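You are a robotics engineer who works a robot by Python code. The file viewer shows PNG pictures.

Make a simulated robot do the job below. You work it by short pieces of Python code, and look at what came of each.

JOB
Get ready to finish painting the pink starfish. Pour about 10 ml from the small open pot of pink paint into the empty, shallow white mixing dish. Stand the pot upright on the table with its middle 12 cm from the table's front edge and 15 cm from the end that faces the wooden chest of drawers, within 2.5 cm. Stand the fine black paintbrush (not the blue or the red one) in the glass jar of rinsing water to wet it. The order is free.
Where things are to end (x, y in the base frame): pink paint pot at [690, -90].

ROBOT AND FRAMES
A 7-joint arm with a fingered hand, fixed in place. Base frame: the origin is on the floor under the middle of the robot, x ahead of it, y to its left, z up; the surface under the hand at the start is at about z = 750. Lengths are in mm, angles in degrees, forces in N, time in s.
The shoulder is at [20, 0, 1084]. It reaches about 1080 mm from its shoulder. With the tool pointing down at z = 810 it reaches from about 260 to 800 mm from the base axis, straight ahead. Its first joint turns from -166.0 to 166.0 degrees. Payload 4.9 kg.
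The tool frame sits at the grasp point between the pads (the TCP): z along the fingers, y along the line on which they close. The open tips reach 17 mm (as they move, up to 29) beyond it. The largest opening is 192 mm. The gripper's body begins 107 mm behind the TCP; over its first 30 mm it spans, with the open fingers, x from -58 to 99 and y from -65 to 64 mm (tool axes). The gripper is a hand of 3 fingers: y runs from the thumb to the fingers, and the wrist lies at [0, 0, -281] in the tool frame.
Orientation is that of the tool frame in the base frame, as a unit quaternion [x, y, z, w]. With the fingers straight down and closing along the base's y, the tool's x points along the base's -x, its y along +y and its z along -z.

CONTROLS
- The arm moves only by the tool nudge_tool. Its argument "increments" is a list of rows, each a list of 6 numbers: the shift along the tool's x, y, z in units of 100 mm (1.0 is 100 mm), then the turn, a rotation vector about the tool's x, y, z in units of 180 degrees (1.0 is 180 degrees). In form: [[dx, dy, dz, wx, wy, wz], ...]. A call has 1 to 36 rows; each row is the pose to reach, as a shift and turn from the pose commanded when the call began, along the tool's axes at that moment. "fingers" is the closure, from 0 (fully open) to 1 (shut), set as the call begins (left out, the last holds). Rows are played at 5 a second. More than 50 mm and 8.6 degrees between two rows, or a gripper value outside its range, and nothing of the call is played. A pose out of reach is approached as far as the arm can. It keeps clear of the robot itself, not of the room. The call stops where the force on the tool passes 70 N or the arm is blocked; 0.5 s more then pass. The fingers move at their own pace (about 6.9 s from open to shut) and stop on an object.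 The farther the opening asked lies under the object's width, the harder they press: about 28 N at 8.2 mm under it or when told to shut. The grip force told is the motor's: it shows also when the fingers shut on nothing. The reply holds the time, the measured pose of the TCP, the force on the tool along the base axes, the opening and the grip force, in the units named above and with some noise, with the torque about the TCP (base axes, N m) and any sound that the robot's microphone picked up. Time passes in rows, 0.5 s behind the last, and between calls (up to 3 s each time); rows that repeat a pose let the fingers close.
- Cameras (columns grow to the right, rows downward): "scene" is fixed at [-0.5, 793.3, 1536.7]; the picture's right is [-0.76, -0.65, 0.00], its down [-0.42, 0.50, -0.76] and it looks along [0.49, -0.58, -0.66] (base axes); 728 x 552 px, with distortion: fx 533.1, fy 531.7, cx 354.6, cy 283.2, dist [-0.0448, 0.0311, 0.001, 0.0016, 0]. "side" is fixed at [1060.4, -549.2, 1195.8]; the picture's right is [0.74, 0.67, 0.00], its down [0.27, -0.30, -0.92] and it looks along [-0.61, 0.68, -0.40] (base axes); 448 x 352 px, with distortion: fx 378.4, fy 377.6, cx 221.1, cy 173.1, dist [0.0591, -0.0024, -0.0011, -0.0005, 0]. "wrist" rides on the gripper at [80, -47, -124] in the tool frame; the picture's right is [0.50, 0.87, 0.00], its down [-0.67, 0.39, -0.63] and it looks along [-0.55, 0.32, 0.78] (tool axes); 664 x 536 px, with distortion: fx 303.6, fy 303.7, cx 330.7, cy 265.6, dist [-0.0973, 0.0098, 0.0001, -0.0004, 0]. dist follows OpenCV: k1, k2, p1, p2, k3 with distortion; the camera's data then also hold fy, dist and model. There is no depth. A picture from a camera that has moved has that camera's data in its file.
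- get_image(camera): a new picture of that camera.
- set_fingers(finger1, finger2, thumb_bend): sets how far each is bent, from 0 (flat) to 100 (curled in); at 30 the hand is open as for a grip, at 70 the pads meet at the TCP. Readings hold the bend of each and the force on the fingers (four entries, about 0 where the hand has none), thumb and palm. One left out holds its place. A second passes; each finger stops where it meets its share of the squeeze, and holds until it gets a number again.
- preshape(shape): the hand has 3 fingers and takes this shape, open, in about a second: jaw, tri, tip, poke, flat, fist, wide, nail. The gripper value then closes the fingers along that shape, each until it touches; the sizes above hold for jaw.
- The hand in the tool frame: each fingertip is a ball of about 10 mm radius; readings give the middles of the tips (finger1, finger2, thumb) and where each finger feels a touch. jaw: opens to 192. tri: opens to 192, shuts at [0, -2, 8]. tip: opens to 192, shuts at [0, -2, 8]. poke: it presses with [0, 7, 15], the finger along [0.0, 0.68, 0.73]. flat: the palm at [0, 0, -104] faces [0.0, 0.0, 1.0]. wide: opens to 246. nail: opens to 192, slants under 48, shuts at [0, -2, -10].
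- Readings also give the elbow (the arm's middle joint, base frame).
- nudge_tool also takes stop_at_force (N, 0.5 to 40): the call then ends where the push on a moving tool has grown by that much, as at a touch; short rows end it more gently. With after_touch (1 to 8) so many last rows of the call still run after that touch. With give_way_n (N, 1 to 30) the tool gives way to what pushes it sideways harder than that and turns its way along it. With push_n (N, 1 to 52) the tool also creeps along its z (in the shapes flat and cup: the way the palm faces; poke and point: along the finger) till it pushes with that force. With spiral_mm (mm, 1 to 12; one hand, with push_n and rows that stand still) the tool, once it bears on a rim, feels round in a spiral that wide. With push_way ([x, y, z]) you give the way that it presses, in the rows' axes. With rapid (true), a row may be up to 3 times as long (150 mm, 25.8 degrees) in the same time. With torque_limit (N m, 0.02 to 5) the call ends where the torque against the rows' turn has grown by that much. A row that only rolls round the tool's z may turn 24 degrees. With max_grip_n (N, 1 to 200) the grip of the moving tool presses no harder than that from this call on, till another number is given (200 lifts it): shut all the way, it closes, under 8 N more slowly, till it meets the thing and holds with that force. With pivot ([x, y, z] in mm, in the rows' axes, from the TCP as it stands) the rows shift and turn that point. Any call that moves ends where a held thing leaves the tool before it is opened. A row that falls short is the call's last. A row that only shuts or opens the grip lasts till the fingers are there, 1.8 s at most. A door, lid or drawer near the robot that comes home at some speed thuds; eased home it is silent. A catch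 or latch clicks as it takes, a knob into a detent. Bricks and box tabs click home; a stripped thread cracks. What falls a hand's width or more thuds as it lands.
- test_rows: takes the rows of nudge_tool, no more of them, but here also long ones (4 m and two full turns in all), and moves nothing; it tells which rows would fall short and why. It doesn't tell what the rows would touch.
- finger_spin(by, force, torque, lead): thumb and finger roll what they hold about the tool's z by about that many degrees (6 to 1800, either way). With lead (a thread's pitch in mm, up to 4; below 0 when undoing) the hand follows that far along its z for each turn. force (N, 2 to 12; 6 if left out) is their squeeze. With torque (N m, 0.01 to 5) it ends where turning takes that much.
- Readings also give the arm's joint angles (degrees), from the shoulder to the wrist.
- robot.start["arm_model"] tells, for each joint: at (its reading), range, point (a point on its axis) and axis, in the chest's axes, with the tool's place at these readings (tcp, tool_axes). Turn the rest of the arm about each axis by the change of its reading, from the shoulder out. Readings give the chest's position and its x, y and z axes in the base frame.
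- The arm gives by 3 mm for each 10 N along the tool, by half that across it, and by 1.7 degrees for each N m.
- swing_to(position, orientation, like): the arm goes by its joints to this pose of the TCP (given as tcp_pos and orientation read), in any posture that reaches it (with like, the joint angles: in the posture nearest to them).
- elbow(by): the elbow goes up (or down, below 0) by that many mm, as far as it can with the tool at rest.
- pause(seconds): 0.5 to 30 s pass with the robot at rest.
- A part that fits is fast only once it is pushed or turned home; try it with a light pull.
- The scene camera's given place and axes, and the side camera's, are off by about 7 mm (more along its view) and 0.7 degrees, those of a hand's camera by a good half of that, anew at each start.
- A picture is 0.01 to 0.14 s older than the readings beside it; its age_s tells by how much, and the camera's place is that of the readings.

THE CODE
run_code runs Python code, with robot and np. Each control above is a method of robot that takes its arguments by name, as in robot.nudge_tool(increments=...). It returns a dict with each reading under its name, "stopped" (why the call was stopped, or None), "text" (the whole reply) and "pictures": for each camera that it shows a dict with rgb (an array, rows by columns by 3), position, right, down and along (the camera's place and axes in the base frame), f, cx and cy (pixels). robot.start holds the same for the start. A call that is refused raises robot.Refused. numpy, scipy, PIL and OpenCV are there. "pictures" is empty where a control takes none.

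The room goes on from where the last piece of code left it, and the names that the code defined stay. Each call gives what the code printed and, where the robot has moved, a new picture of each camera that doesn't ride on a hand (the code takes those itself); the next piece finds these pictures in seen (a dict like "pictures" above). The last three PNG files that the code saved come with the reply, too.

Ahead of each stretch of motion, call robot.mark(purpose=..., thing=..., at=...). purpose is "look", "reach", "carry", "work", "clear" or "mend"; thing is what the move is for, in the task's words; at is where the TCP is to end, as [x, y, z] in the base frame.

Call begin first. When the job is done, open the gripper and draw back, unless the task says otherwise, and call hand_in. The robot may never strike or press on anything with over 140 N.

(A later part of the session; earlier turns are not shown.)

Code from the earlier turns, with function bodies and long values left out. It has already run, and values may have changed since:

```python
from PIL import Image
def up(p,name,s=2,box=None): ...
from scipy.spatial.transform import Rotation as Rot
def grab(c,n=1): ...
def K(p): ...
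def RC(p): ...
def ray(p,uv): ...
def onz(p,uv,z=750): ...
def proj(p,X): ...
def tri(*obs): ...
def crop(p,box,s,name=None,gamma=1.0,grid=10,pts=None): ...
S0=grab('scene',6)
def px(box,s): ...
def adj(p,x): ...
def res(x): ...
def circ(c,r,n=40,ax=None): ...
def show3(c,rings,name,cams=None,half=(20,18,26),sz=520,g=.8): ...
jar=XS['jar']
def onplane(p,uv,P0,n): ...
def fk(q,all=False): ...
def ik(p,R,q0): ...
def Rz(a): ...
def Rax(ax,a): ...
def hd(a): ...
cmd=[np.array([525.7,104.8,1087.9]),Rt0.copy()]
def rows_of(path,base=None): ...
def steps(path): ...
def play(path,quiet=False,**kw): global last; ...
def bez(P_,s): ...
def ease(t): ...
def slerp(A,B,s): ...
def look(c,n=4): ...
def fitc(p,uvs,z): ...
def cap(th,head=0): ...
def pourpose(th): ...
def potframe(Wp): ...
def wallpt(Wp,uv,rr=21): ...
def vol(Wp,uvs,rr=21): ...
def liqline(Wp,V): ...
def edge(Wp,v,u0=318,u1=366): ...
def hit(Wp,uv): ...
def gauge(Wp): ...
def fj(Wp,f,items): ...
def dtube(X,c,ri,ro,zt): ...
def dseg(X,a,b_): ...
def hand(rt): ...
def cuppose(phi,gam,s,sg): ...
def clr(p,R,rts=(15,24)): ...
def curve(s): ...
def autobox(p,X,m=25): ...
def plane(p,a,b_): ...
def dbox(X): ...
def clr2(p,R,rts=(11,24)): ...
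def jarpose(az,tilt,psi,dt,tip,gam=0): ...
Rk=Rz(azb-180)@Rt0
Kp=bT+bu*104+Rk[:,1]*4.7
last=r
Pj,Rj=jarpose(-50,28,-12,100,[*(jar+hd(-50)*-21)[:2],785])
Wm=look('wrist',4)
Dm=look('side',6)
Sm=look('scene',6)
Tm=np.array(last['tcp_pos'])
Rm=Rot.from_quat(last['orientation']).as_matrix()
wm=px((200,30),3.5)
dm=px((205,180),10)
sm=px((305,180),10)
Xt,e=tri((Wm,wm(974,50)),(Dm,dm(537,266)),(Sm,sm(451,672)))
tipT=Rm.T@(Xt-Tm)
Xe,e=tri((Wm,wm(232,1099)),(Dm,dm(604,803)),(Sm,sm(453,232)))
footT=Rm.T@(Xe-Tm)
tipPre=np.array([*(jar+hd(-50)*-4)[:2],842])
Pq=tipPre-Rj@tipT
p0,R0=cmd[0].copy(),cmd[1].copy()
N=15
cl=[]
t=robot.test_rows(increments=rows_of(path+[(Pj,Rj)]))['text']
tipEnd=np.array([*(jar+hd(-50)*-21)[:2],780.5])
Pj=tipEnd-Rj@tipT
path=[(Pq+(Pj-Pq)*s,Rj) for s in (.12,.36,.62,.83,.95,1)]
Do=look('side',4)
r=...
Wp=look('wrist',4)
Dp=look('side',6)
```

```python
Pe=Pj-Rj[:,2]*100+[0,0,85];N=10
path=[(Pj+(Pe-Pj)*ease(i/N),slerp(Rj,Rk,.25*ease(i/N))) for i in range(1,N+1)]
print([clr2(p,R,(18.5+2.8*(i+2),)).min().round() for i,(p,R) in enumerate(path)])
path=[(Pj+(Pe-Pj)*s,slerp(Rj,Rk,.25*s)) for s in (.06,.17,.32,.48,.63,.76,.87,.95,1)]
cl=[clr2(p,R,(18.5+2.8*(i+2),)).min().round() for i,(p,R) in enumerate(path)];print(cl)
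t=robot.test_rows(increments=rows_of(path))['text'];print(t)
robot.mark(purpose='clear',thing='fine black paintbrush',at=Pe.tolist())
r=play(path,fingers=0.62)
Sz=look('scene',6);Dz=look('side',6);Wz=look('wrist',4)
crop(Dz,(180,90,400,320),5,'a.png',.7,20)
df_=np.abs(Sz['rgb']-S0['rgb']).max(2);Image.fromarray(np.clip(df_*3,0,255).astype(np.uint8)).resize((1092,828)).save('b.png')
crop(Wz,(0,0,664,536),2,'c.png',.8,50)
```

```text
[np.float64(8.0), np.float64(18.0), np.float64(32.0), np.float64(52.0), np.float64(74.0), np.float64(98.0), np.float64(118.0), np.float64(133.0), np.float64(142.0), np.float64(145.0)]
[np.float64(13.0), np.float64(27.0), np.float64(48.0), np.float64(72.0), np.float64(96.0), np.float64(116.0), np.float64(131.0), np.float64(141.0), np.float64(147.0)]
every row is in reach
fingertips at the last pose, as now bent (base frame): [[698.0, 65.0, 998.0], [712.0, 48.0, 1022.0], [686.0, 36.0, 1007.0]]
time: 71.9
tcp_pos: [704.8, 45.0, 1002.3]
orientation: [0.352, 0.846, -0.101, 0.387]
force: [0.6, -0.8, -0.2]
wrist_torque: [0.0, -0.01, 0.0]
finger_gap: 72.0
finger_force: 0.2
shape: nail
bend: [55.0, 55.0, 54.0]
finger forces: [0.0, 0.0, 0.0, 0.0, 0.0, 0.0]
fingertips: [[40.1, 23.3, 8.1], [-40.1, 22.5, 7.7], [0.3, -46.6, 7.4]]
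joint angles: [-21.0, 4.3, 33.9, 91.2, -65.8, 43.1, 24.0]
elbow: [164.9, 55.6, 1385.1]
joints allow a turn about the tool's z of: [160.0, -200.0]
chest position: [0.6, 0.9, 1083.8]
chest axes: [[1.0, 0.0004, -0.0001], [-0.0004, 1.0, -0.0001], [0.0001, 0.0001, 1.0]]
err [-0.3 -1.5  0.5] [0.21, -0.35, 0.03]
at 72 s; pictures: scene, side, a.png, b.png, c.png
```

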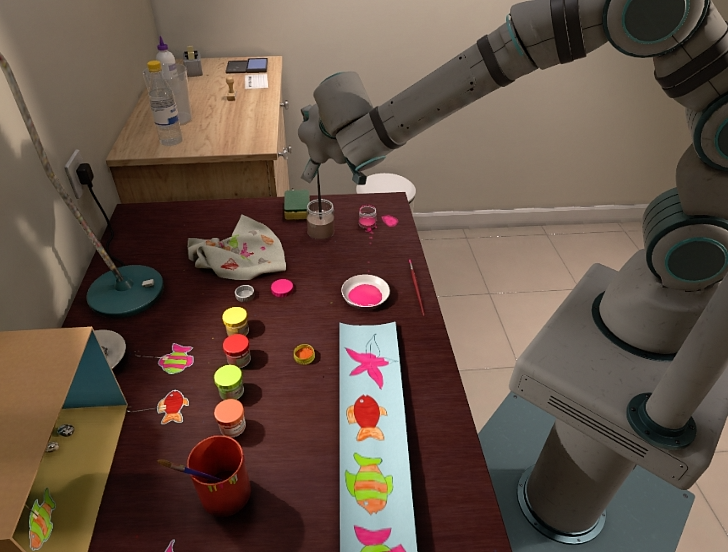

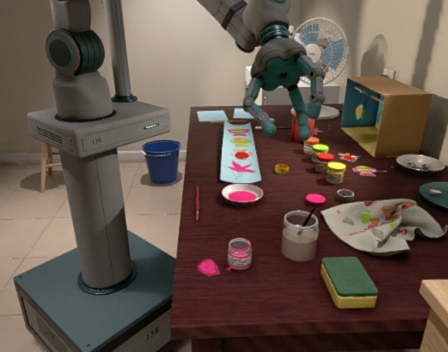

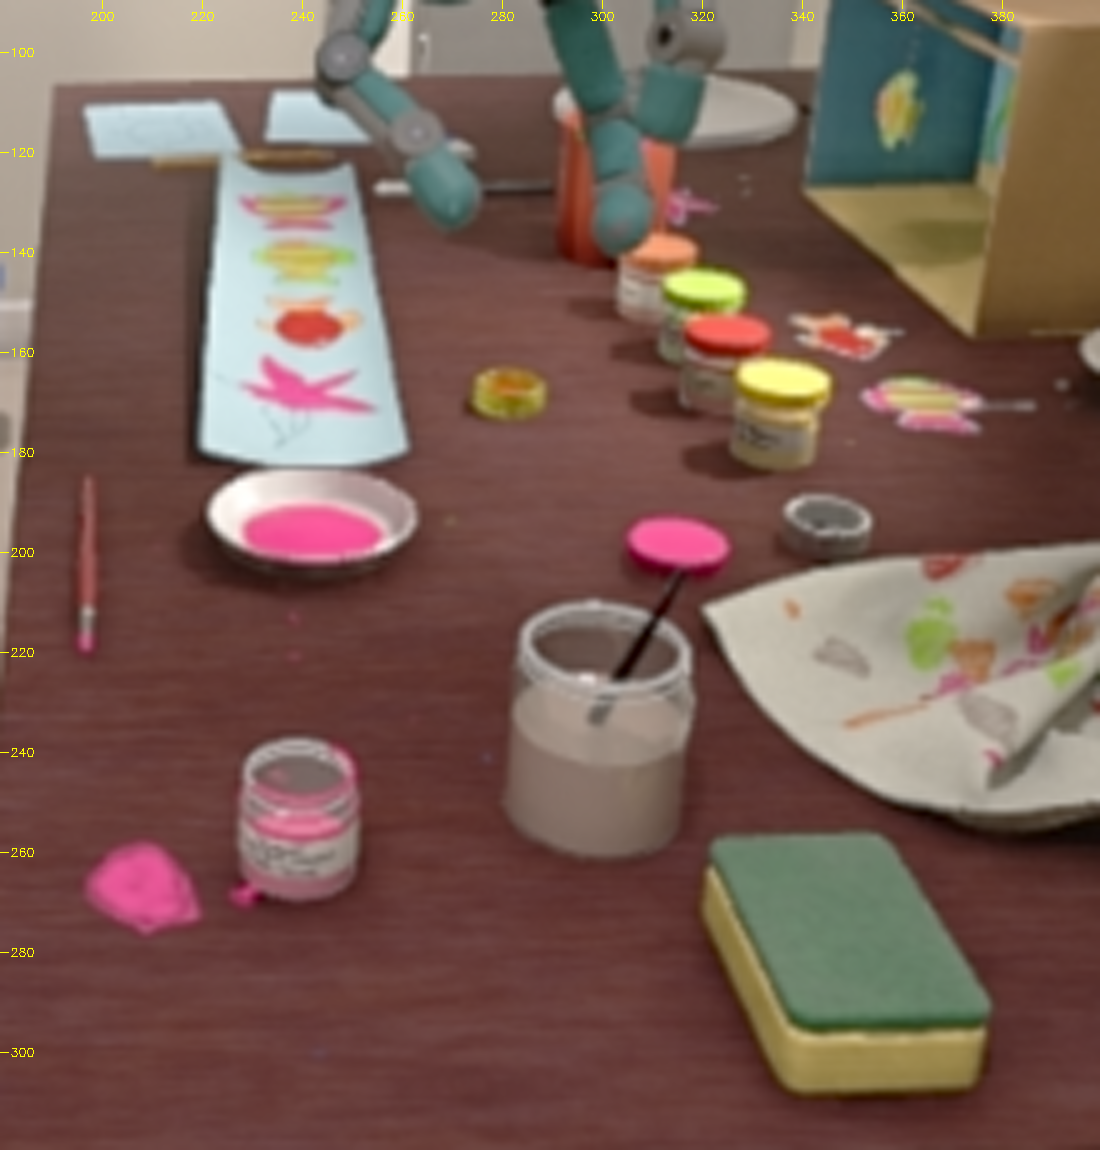

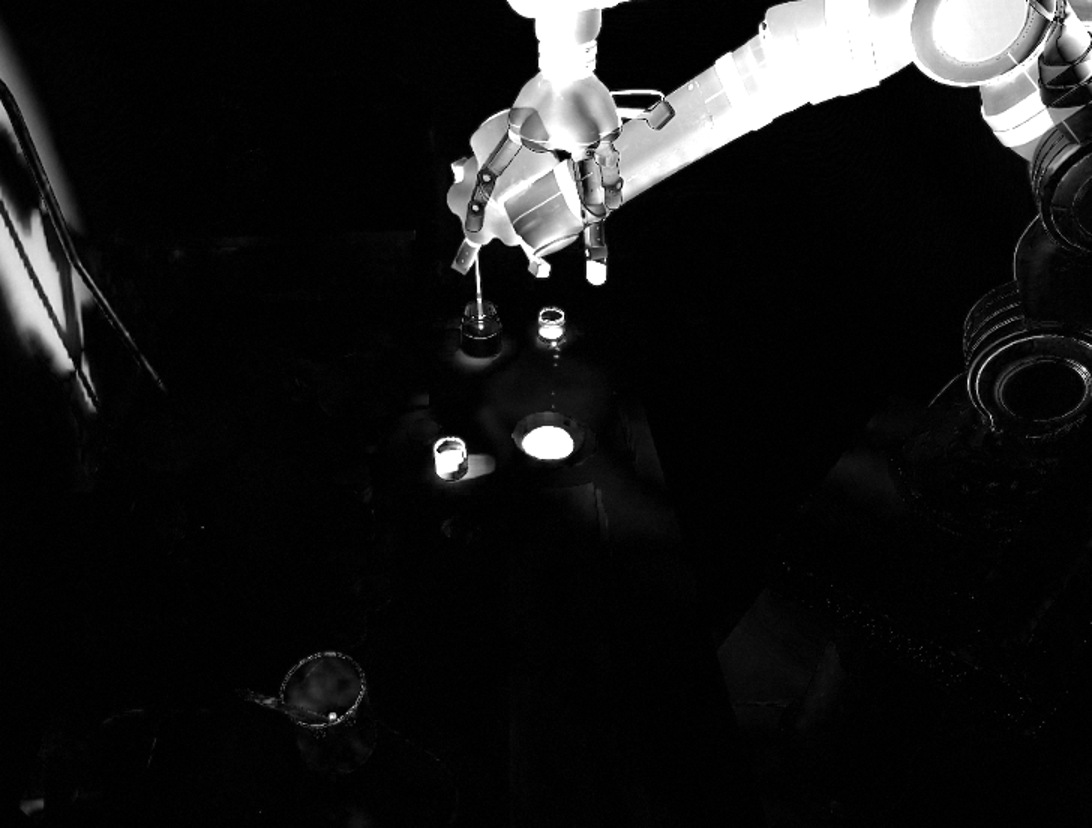

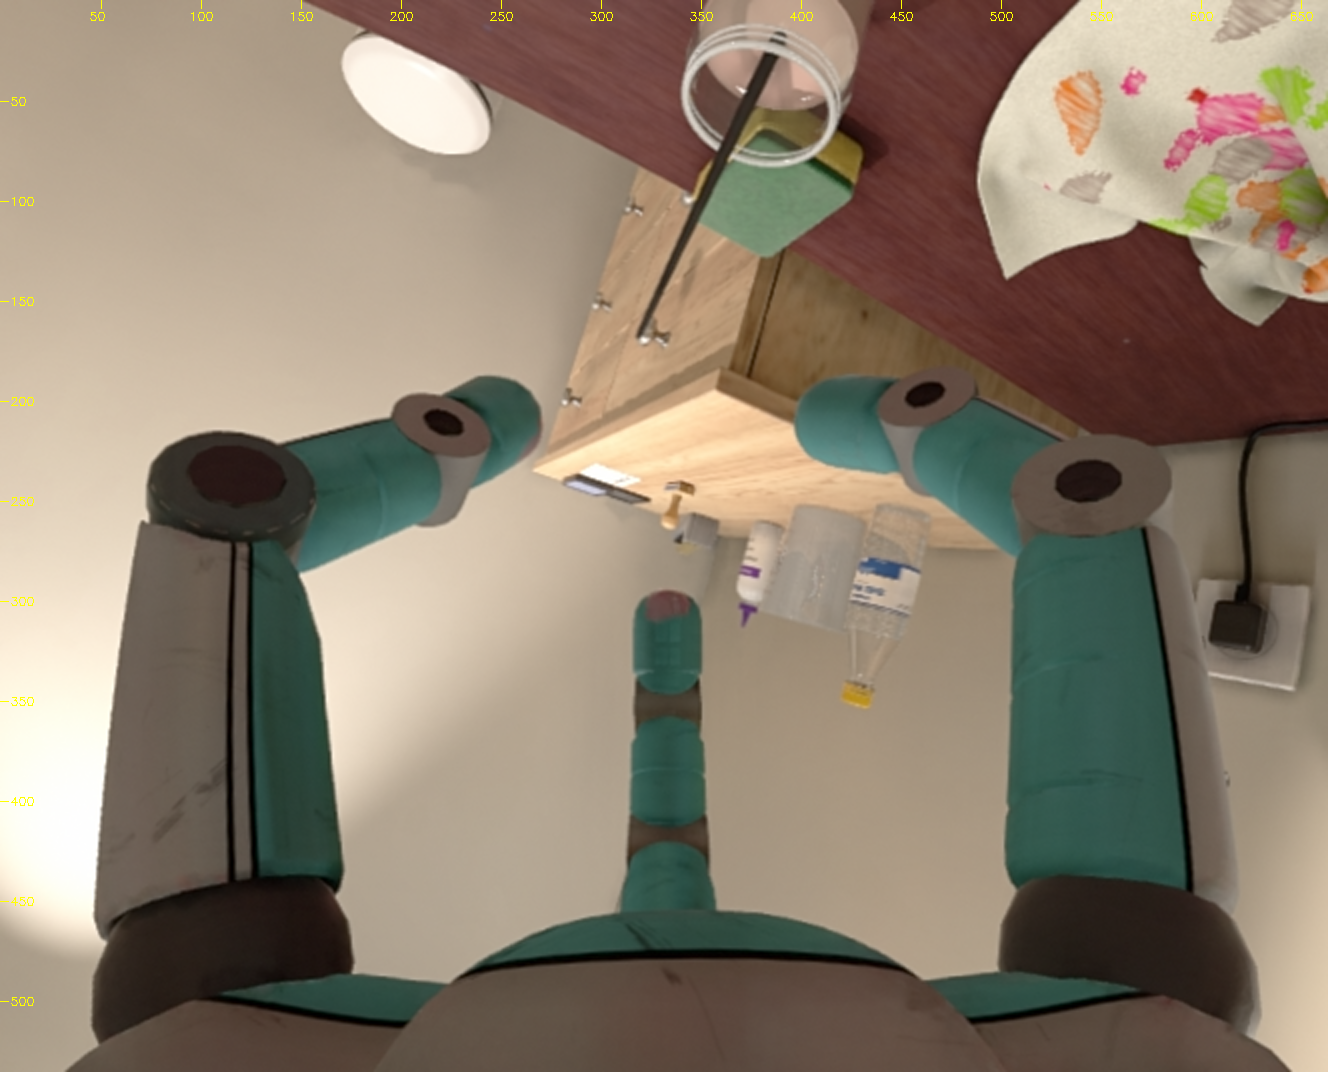

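Request:
hand_in()

```text
Handed in.
```

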